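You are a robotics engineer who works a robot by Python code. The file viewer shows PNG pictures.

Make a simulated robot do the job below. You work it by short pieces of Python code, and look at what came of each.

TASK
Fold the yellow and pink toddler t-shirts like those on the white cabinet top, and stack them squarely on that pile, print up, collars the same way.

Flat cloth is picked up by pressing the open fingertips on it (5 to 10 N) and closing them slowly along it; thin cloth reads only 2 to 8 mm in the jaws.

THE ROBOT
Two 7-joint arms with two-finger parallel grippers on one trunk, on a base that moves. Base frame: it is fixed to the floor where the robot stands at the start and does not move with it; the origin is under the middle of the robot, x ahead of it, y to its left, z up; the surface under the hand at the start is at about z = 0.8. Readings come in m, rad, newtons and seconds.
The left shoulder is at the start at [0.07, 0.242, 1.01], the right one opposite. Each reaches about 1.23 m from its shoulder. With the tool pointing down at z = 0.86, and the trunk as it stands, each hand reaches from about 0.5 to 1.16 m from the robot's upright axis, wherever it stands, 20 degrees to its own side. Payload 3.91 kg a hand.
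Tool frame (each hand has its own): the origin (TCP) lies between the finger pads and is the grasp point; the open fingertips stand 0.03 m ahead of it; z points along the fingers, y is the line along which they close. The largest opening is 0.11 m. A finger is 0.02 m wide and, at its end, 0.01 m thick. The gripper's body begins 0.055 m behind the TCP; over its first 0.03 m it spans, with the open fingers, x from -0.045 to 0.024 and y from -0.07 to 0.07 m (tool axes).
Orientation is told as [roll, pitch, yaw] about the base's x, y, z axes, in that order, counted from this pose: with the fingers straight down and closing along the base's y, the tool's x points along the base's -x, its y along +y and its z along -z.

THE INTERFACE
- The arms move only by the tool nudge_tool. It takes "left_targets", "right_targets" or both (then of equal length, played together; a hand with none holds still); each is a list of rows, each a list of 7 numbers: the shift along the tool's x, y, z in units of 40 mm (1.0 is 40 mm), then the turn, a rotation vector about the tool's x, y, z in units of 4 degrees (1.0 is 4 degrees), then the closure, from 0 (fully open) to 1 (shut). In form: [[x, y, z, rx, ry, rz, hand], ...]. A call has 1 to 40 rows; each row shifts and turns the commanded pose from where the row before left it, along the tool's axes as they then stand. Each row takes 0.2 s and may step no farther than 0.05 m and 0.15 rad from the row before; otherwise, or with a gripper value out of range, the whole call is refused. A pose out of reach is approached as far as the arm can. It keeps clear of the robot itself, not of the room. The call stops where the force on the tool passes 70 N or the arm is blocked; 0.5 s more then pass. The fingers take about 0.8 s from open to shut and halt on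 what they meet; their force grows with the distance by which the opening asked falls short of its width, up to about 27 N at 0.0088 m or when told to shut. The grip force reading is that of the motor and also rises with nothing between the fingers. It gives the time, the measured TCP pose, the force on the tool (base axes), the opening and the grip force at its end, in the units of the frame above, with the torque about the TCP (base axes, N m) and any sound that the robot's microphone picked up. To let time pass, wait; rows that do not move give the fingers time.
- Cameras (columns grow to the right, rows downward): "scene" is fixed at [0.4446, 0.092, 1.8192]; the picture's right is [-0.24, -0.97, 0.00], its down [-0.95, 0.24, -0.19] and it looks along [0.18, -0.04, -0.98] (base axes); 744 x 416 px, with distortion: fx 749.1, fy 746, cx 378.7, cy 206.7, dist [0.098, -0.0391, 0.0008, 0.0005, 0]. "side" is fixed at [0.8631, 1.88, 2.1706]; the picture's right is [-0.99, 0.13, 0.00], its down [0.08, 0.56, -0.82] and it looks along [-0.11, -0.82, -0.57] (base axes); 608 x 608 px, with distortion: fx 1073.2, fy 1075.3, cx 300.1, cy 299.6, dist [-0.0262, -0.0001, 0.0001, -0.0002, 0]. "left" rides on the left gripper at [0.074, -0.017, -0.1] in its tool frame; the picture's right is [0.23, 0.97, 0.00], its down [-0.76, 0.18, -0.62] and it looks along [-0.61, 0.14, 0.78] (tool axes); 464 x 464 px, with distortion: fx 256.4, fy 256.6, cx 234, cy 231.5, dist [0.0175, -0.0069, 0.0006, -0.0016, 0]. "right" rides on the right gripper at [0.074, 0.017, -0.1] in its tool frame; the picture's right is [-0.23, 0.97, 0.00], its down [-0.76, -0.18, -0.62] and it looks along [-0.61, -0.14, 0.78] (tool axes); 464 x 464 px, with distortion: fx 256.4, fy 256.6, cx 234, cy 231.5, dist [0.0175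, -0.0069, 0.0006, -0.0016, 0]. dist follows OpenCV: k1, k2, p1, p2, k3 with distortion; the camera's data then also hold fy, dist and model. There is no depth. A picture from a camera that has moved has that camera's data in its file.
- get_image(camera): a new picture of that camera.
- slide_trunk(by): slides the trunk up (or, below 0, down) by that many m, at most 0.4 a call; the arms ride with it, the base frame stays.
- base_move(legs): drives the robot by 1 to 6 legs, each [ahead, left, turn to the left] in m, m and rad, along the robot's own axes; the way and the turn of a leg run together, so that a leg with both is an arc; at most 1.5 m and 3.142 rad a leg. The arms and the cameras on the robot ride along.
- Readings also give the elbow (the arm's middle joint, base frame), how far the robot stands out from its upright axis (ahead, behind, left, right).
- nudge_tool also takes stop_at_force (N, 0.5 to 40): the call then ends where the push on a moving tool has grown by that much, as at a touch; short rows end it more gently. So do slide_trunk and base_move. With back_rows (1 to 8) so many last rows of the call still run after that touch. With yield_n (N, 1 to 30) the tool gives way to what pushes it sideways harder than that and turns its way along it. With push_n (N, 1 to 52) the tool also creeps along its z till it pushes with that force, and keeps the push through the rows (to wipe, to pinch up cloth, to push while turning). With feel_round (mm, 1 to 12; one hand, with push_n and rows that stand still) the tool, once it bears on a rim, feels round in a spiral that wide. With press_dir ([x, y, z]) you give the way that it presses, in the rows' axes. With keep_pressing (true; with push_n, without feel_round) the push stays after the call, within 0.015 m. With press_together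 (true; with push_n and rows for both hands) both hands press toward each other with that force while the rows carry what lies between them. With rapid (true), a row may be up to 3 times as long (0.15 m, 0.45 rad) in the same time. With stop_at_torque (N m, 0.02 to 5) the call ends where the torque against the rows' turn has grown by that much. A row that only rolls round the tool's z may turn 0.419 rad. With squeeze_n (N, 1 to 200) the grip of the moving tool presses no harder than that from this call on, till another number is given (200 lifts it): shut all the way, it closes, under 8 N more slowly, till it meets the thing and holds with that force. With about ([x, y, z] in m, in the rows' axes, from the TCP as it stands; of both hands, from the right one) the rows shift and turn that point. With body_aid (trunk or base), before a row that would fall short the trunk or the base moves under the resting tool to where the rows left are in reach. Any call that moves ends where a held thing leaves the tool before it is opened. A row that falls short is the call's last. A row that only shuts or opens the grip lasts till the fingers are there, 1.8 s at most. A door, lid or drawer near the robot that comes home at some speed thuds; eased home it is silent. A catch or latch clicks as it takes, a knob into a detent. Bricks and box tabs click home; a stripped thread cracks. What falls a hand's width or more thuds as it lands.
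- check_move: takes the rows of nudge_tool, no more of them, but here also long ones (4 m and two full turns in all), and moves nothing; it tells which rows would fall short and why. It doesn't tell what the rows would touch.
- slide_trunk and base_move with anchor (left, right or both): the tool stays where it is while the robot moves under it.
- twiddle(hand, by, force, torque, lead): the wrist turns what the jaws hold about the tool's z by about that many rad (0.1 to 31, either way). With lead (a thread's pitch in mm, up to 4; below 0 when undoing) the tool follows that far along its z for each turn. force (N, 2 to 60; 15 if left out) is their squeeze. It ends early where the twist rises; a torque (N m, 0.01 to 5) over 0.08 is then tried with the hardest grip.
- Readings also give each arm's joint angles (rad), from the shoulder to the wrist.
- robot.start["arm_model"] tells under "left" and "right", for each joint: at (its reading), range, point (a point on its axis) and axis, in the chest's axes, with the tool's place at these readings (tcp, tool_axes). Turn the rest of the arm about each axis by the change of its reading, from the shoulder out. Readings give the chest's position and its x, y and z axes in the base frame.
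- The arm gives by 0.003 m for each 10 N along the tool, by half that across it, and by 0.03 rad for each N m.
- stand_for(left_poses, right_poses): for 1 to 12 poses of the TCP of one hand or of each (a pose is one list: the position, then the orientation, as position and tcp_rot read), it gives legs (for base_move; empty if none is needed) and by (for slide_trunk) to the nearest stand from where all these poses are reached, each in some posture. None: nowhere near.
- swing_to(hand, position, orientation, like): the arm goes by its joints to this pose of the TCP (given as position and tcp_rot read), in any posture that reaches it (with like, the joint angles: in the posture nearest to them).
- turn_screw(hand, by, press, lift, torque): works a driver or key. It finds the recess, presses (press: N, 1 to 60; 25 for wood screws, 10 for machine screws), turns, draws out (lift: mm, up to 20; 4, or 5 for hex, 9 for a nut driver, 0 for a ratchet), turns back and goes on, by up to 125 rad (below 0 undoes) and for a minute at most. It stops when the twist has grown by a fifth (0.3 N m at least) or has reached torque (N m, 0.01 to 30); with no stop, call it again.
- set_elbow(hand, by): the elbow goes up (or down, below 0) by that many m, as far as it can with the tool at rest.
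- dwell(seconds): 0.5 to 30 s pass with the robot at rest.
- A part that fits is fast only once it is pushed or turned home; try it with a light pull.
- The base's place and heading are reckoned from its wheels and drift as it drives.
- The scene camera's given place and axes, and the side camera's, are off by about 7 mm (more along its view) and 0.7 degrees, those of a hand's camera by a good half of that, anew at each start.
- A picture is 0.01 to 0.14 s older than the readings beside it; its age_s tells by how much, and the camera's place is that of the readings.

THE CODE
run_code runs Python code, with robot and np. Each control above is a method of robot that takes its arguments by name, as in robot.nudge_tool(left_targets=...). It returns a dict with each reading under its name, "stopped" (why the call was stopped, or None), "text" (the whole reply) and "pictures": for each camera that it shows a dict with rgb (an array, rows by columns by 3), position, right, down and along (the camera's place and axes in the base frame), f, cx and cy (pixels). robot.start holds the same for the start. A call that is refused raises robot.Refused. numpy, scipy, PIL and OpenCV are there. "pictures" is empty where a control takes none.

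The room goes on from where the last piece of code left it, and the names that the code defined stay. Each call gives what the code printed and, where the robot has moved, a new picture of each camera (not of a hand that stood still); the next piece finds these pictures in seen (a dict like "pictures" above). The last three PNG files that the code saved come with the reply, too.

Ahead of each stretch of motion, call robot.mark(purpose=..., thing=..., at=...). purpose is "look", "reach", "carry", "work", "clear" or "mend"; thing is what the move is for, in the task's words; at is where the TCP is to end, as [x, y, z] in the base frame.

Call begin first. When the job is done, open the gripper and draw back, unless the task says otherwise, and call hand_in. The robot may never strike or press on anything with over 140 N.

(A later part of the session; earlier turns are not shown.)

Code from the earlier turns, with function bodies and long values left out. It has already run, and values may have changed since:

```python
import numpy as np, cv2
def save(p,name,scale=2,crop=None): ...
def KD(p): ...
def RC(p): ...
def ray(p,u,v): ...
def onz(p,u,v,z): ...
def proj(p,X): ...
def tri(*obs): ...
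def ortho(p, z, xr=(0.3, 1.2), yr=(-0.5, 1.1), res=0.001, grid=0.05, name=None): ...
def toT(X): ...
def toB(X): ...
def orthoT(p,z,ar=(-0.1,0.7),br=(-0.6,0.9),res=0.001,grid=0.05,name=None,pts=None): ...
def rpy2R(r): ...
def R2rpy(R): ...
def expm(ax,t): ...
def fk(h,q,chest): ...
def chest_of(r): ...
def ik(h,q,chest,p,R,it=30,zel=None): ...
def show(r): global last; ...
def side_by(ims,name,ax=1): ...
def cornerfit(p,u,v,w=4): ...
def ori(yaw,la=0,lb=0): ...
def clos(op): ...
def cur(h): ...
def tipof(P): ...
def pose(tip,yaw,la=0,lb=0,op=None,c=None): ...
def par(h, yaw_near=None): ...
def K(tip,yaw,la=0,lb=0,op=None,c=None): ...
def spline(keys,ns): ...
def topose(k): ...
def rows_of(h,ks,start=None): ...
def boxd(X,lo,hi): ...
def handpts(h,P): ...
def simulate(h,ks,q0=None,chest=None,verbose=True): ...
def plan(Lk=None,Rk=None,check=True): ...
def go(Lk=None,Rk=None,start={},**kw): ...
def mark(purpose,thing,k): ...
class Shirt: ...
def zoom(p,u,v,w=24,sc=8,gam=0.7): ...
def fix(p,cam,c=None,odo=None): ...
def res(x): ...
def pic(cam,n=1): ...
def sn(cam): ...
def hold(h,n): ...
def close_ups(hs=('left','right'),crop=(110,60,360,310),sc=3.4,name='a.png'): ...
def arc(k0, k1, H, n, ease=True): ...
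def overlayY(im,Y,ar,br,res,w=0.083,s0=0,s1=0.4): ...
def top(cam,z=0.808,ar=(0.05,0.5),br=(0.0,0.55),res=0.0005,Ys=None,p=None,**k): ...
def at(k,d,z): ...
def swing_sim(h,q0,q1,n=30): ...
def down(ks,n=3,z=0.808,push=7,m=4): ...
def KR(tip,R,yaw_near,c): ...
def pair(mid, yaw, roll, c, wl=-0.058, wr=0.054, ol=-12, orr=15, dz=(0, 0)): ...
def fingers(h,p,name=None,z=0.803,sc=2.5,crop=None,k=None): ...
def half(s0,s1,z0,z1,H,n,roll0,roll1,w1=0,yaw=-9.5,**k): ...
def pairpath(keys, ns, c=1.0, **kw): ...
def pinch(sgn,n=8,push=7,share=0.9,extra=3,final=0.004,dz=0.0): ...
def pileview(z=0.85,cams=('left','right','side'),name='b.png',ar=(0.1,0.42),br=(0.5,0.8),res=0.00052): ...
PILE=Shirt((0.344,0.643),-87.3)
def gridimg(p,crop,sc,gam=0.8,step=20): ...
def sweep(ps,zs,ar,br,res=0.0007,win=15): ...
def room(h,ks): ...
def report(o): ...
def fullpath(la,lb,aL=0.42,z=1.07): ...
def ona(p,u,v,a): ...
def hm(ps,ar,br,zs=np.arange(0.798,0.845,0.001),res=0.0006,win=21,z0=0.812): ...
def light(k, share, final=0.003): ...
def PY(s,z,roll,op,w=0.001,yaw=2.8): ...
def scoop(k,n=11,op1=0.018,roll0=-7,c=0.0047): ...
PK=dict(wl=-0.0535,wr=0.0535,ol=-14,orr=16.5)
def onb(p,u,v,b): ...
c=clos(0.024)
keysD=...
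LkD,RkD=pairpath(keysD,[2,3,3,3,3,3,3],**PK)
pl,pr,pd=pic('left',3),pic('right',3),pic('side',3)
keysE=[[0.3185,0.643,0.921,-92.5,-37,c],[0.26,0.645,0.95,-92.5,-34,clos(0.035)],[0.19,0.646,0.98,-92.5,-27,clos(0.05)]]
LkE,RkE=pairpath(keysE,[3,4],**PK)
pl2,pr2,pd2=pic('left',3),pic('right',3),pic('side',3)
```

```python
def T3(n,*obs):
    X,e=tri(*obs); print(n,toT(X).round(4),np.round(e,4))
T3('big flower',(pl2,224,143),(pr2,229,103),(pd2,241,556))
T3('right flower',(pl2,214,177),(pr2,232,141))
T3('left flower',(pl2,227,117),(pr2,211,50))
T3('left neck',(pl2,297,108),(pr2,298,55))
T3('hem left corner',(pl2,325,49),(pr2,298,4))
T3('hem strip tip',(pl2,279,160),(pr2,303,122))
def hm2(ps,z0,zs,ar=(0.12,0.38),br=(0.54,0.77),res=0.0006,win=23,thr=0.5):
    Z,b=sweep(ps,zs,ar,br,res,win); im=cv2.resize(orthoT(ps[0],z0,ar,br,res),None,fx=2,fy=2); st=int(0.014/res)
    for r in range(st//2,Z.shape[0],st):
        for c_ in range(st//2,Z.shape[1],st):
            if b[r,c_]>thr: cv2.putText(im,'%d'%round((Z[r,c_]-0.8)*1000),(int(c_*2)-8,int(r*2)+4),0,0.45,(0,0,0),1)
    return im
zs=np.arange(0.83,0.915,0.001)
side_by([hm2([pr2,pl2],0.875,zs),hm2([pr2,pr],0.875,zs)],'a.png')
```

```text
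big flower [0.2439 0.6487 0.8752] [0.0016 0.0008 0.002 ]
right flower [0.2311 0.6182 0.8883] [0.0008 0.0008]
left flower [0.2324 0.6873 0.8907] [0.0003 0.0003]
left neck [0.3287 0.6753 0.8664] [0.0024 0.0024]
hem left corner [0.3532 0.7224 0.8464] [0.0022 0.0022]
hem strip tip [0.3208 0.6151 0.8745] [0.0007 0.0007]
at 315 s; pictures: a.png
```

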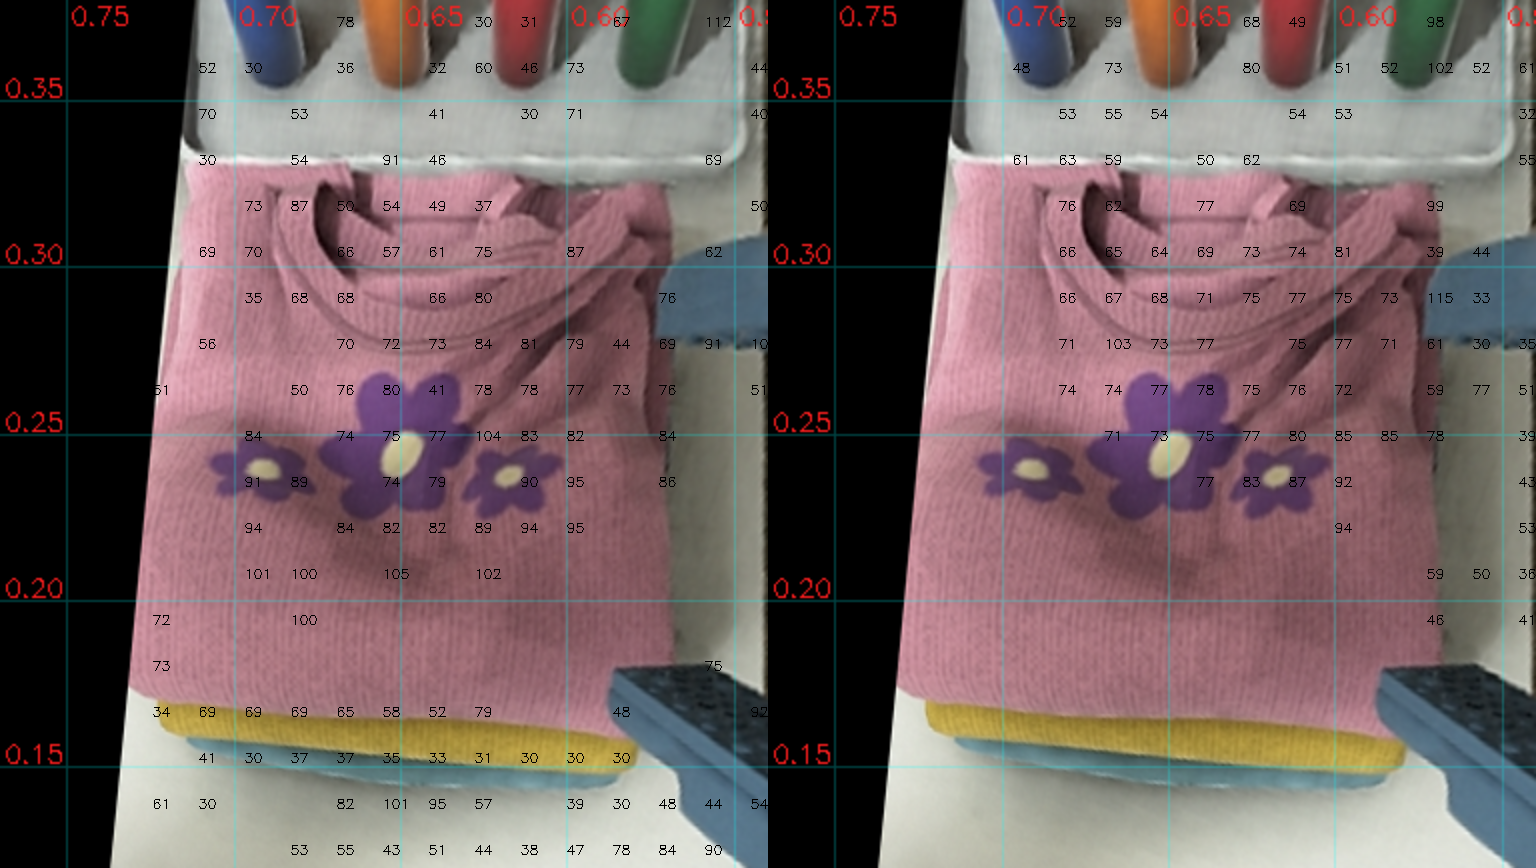

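```python
zs=np.arange(0.76,0.91,0.001)
side_by([gridimg(pl2,(90,0,400,120),4.5),gridimg(pl,(0,0,310,140),4.5)],'b.png',0)
side_by([gridimg(pr2,(20,150,420,330),3.5),gridimg(pl2,(0,100,400,260),3.5)],'c.png',0)
side_by([gridimg(pd2,(180,500,380,608),6)],'a.png')
```

```text
at 315 s; pictures: b.png, c.png, a.png
```

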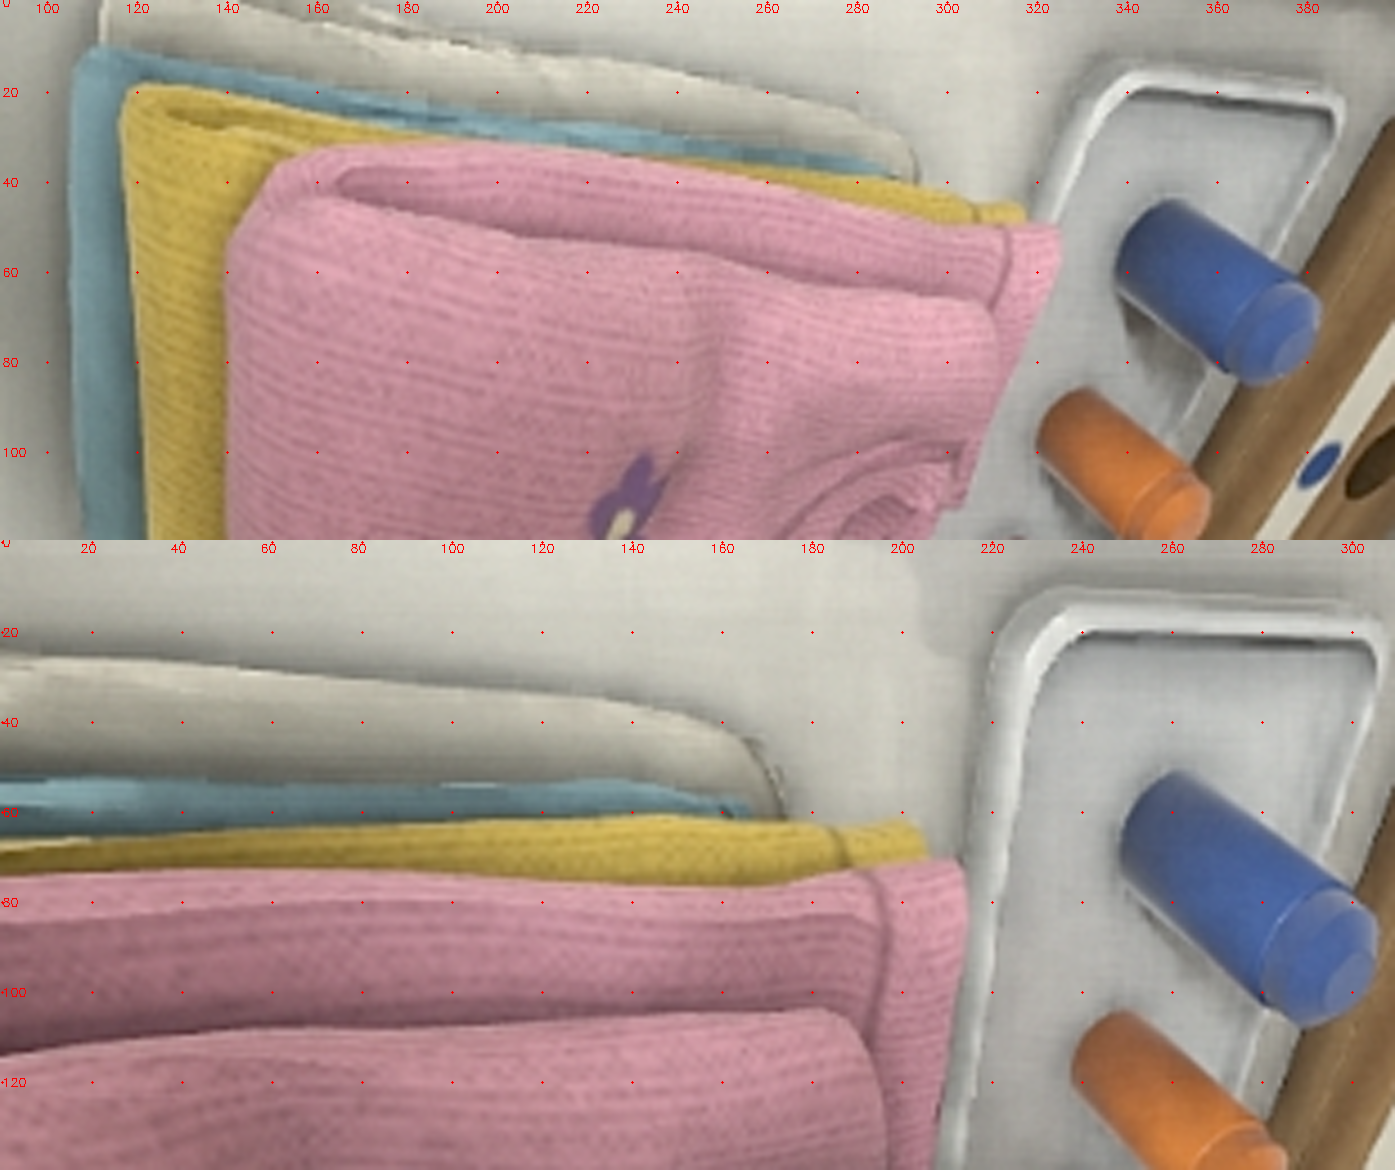

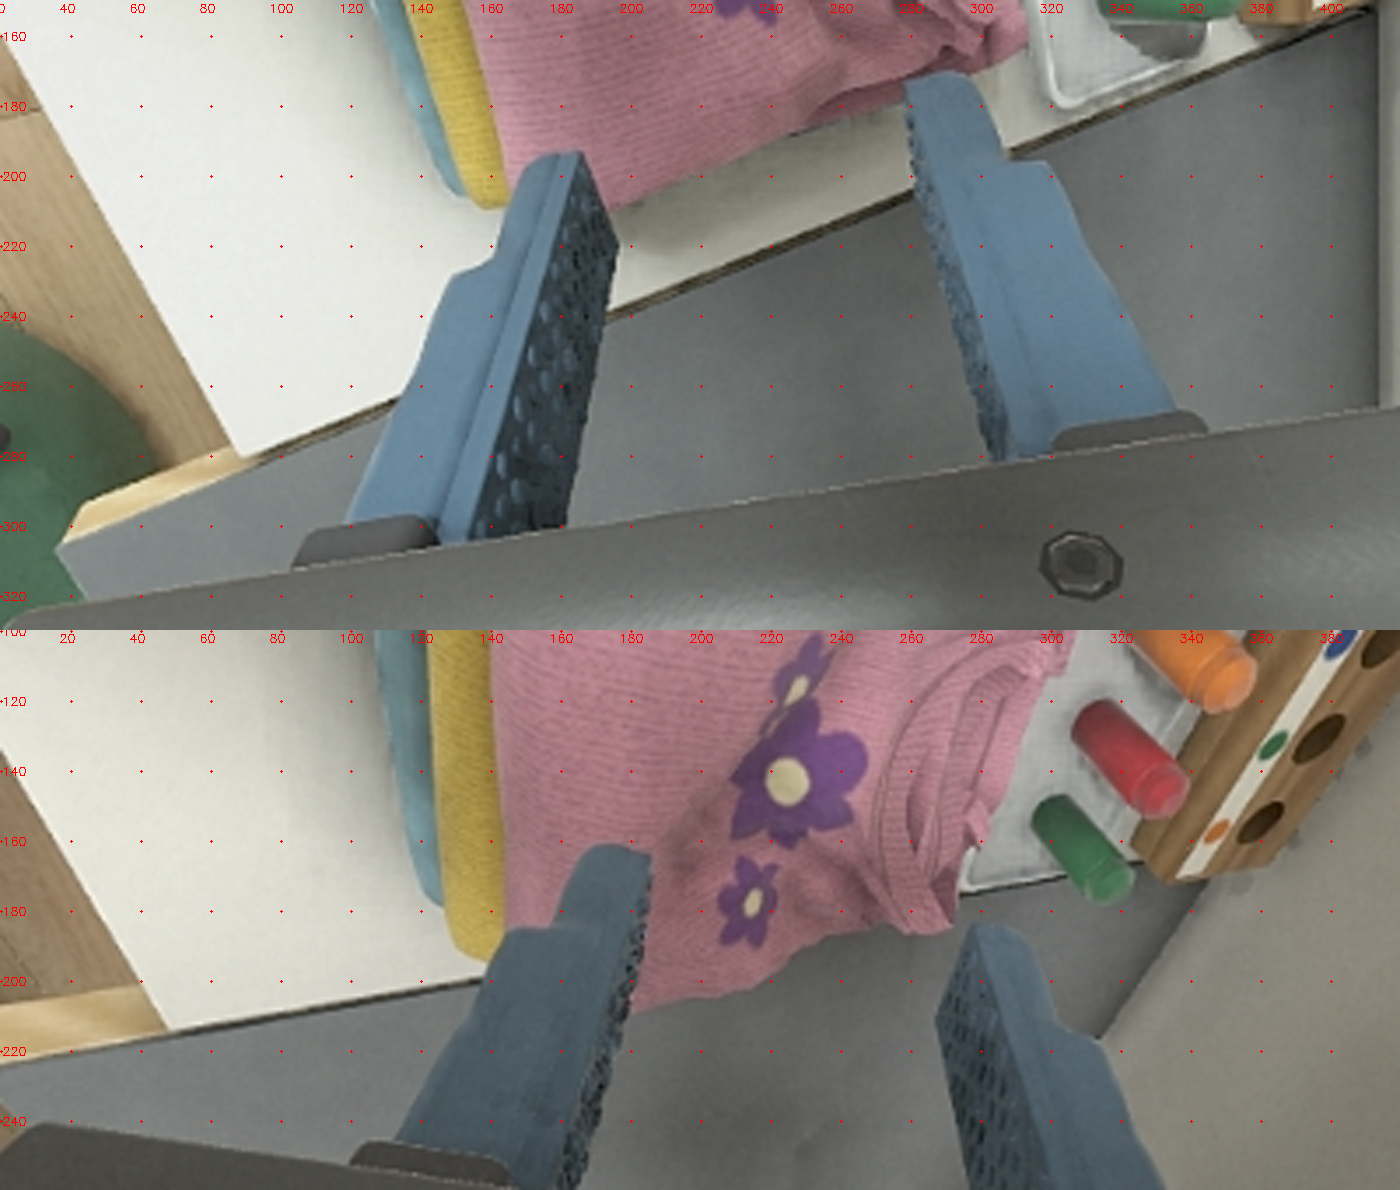

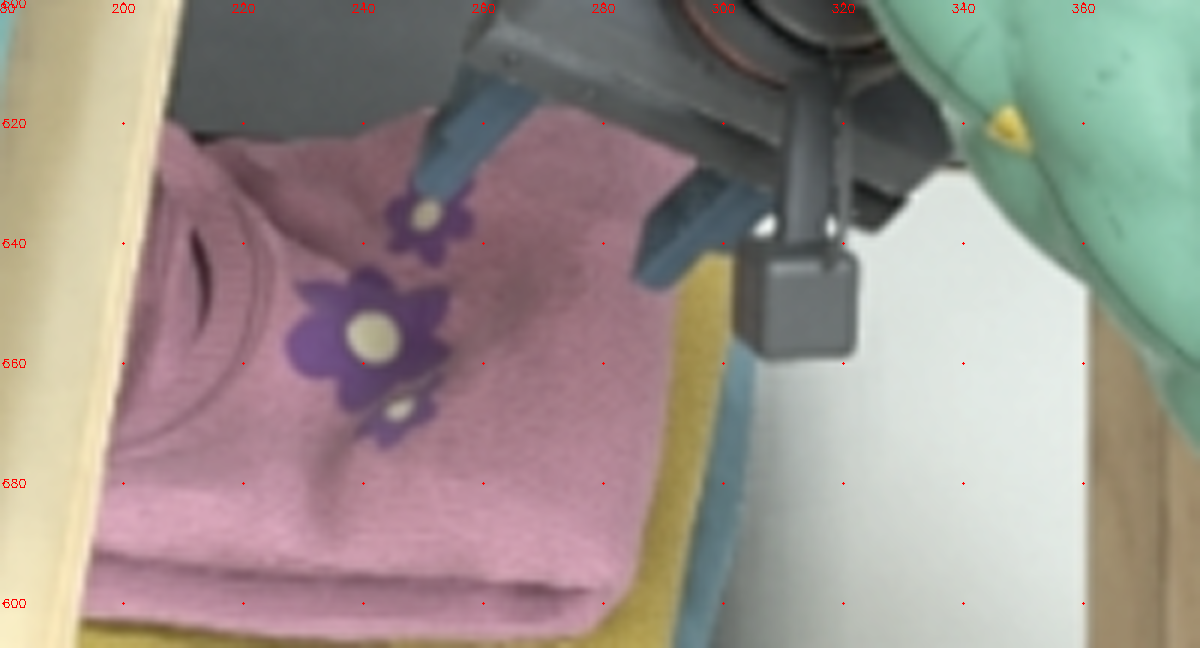

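```python
T3('cabinet corner',(pl2,48,214),(pr2,90,280))
T3('yellow hem corner',(pl2,317,45),(pl,204,63))
T3('pink hem corner',(pl2,324,50),(pl,213,71))
T3('pink left shoulder',(pl2,309,67),(pl,190,106))
T3('pink fold eye',(pl2,165,41),(pd2,279,597))
T3('yellow right fold corner',(pl2,133,191),(pr2,157,208))
T3('blue right fold corner',(pl2,124,178),(pr2,150,205))
for n,(u,v),z in(('pink fold L',(286,590),0.878),('pink fold R',(292,550),0.878),('yellow fold L',(293,595),0.85),('yellow fold R',(301,548),0.85),('blue fold L',(299,598),0.828),('blue fold R',(305,560),0.828)):
    print(n,toT(onz(pd2,u,v,z)).round(3))
```

```text
cabinet corner [0.0535 0.5144 0.8033] [0.0019 0.0019]
yellow hem corner [0.3576 0.7183 0.8255] [0.0001 0.0001]
pink hem corner [0.3576 0.7187 0.8379] [0.0001 0.0001]
pink left shoulder [0.3273 0.7116 0.8603] [0.0011 0.0011]
pink fold eye [0.1799 0.7414 0.8951] [0.001 0.001]
yellow right fold corner [0.1518 0.5759 0.8479] [0.0002 0.0002]
blue right fold corner [0.1467 0.577  0.8263] [0.0002 0.0002]
pink fold L [0.17  0.714 0.878]
pink fold R [0.166 0.633 0.878]
yellow fold L [0.161 0.699 0.85 ]
yellow fold R [0.153 0.603 0.85 ]
blue fold L [0.152 0.687 0.828]
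blue fold R [0.146 0.608 0.828]
at 315 s; pictures: none, as the robot has not moved
```

```python
kl,kr=par('left'),par('right')
Le=K([0.075,0.705,1.03],-93,-12,12,op=0.11); Re=K([0.070,0.50,1.03],-89,-12,-12,op=0.11)
u=np.linspace(0,1,9)[1:]; u=0.4*u+0.6*(3*u*u-2*u**3)
Lk=kl+np.outer(u,Le-kl); Rk=kr+np.outer(u,Re-kr)
kw=plan(Lk,Rk,False)
mark('clear','pile of t-shirts',Re)
go(Lk,Rk)
side_by([gridimg(pic('side',3),(180,490,380,608),6,step=1000)],'a.png')
```

```text
left 8 rows; max step 0.020 m 0.042 rad
left shelf 0.096 (row 0) table 0.219 ikerr 0.0001 q [ 2.18  1.31 -1.49  2.02  2.03 -1.79 -0.78] elbow [-0.28  1.05  0.98]
right 8 rows; max step 0.025 m 0.043 rad
right shelf 0.102 (row 0) table 0.220 ikerr 0.0000 q [ 2.21  0.25 -1.53  1.81 -1.14  1.4   0.01] elbow [ 0.   -0.04  1.2 ]
hand-hand 0.043 (row 0)
t 318.1 stopped None
left T [0.069  0.7107 1.0581] rpyT [ 12.8 -11.4 -94.4] F [-0.4, 0.3, 0.2] open 0.1097 gf 0.1 
    q [2.182, 1.312, -1.48, 2.037, 2.033, -1.789, -0.768] elb [-0.279   1.0495  0.984 ]
right T [0.0642 0.4929 1.0589] rpyT [ 12.3  11.6 -88.1] F [0.3, 0.8, -0.1] open 0.1099 gf 0.0 
    q [2.217, 0.251, -1.518, 1.824, -1.136, 1.407, 0.026] elb [-0.0009 -0.049   1.204 ]
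  | left joints allow a turn about the tool's z of: [2.269, -3.84]
  | right joints allow a turn about the tool's z of: [3.665, -3.142]
left now [  0.0752   0.7045   1.0294 -93.1397 -11.9582  12.1691   0.    ] miss [ 0.0002 -0.0005 -0.0006 -0.1397  0.0418  0.1691]
right now [  0.0704   0.499    1.0302 -89.3138 -12.009  -11.8071   0.    ] miss [ 0.0004 -0.001   0.0002 -0.3138 -0.009   0.1929]
at 318 s; pictures: scene, right, left, side, a.png
```

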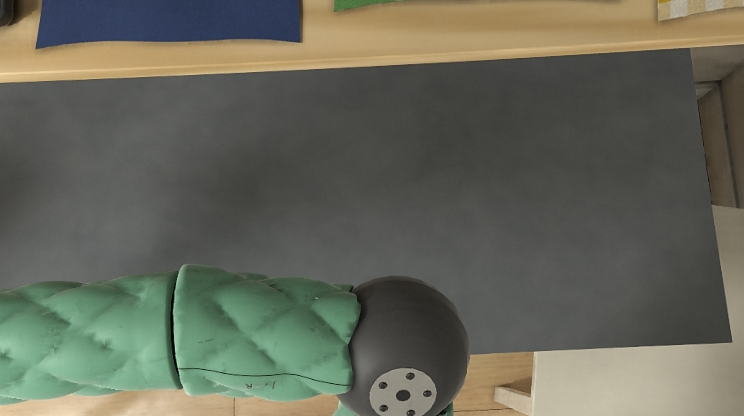

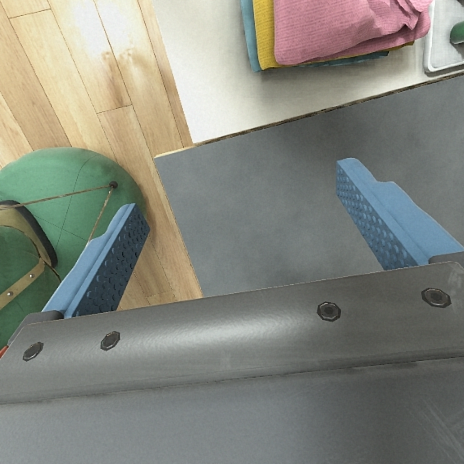

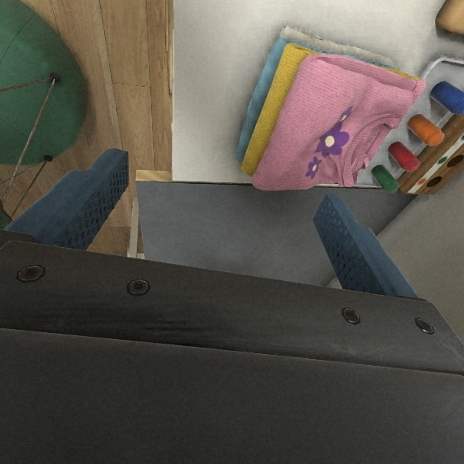

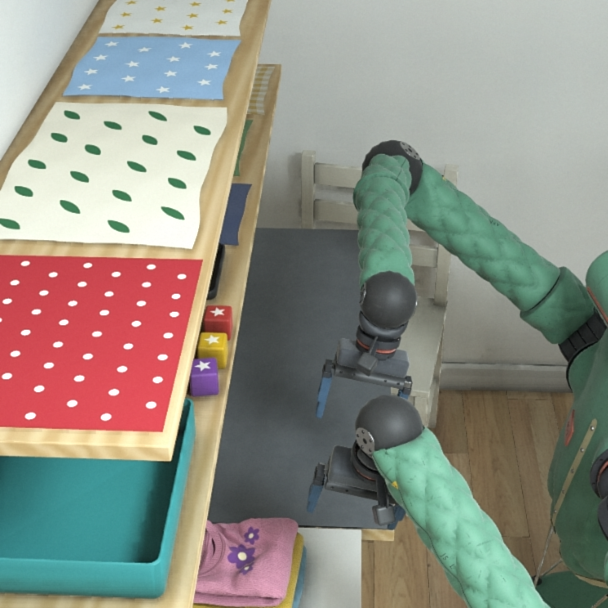

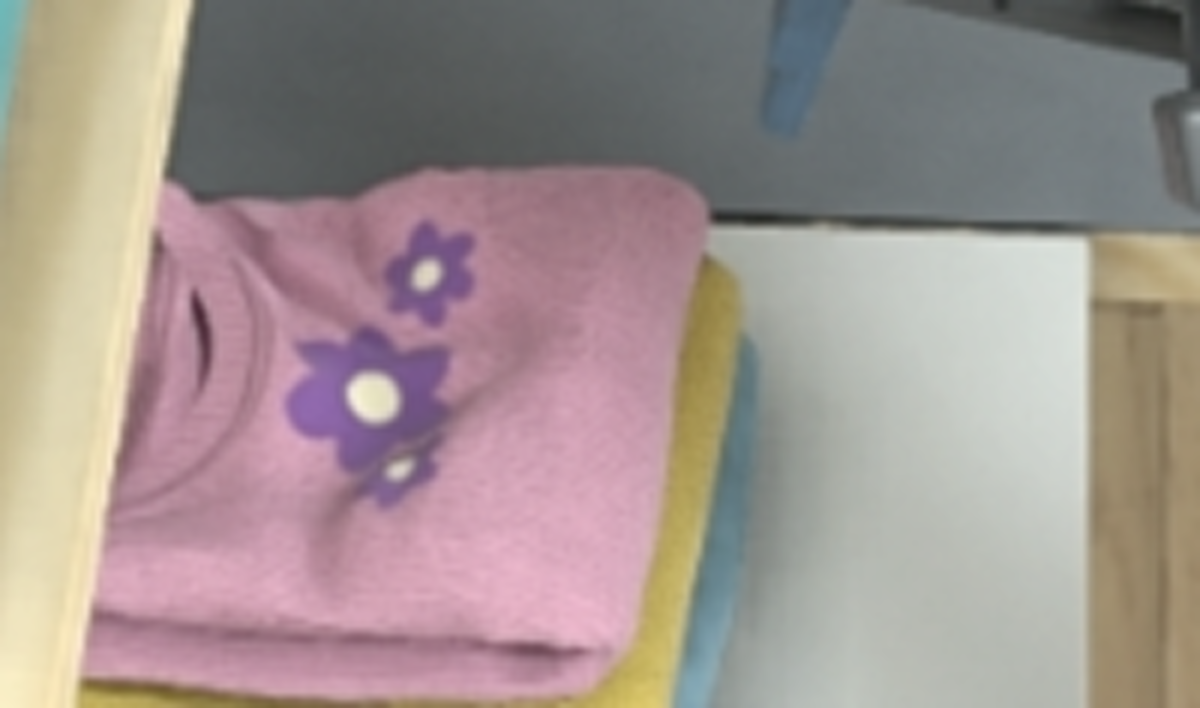

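Request:
hand_in()

```text
Handed in.
```

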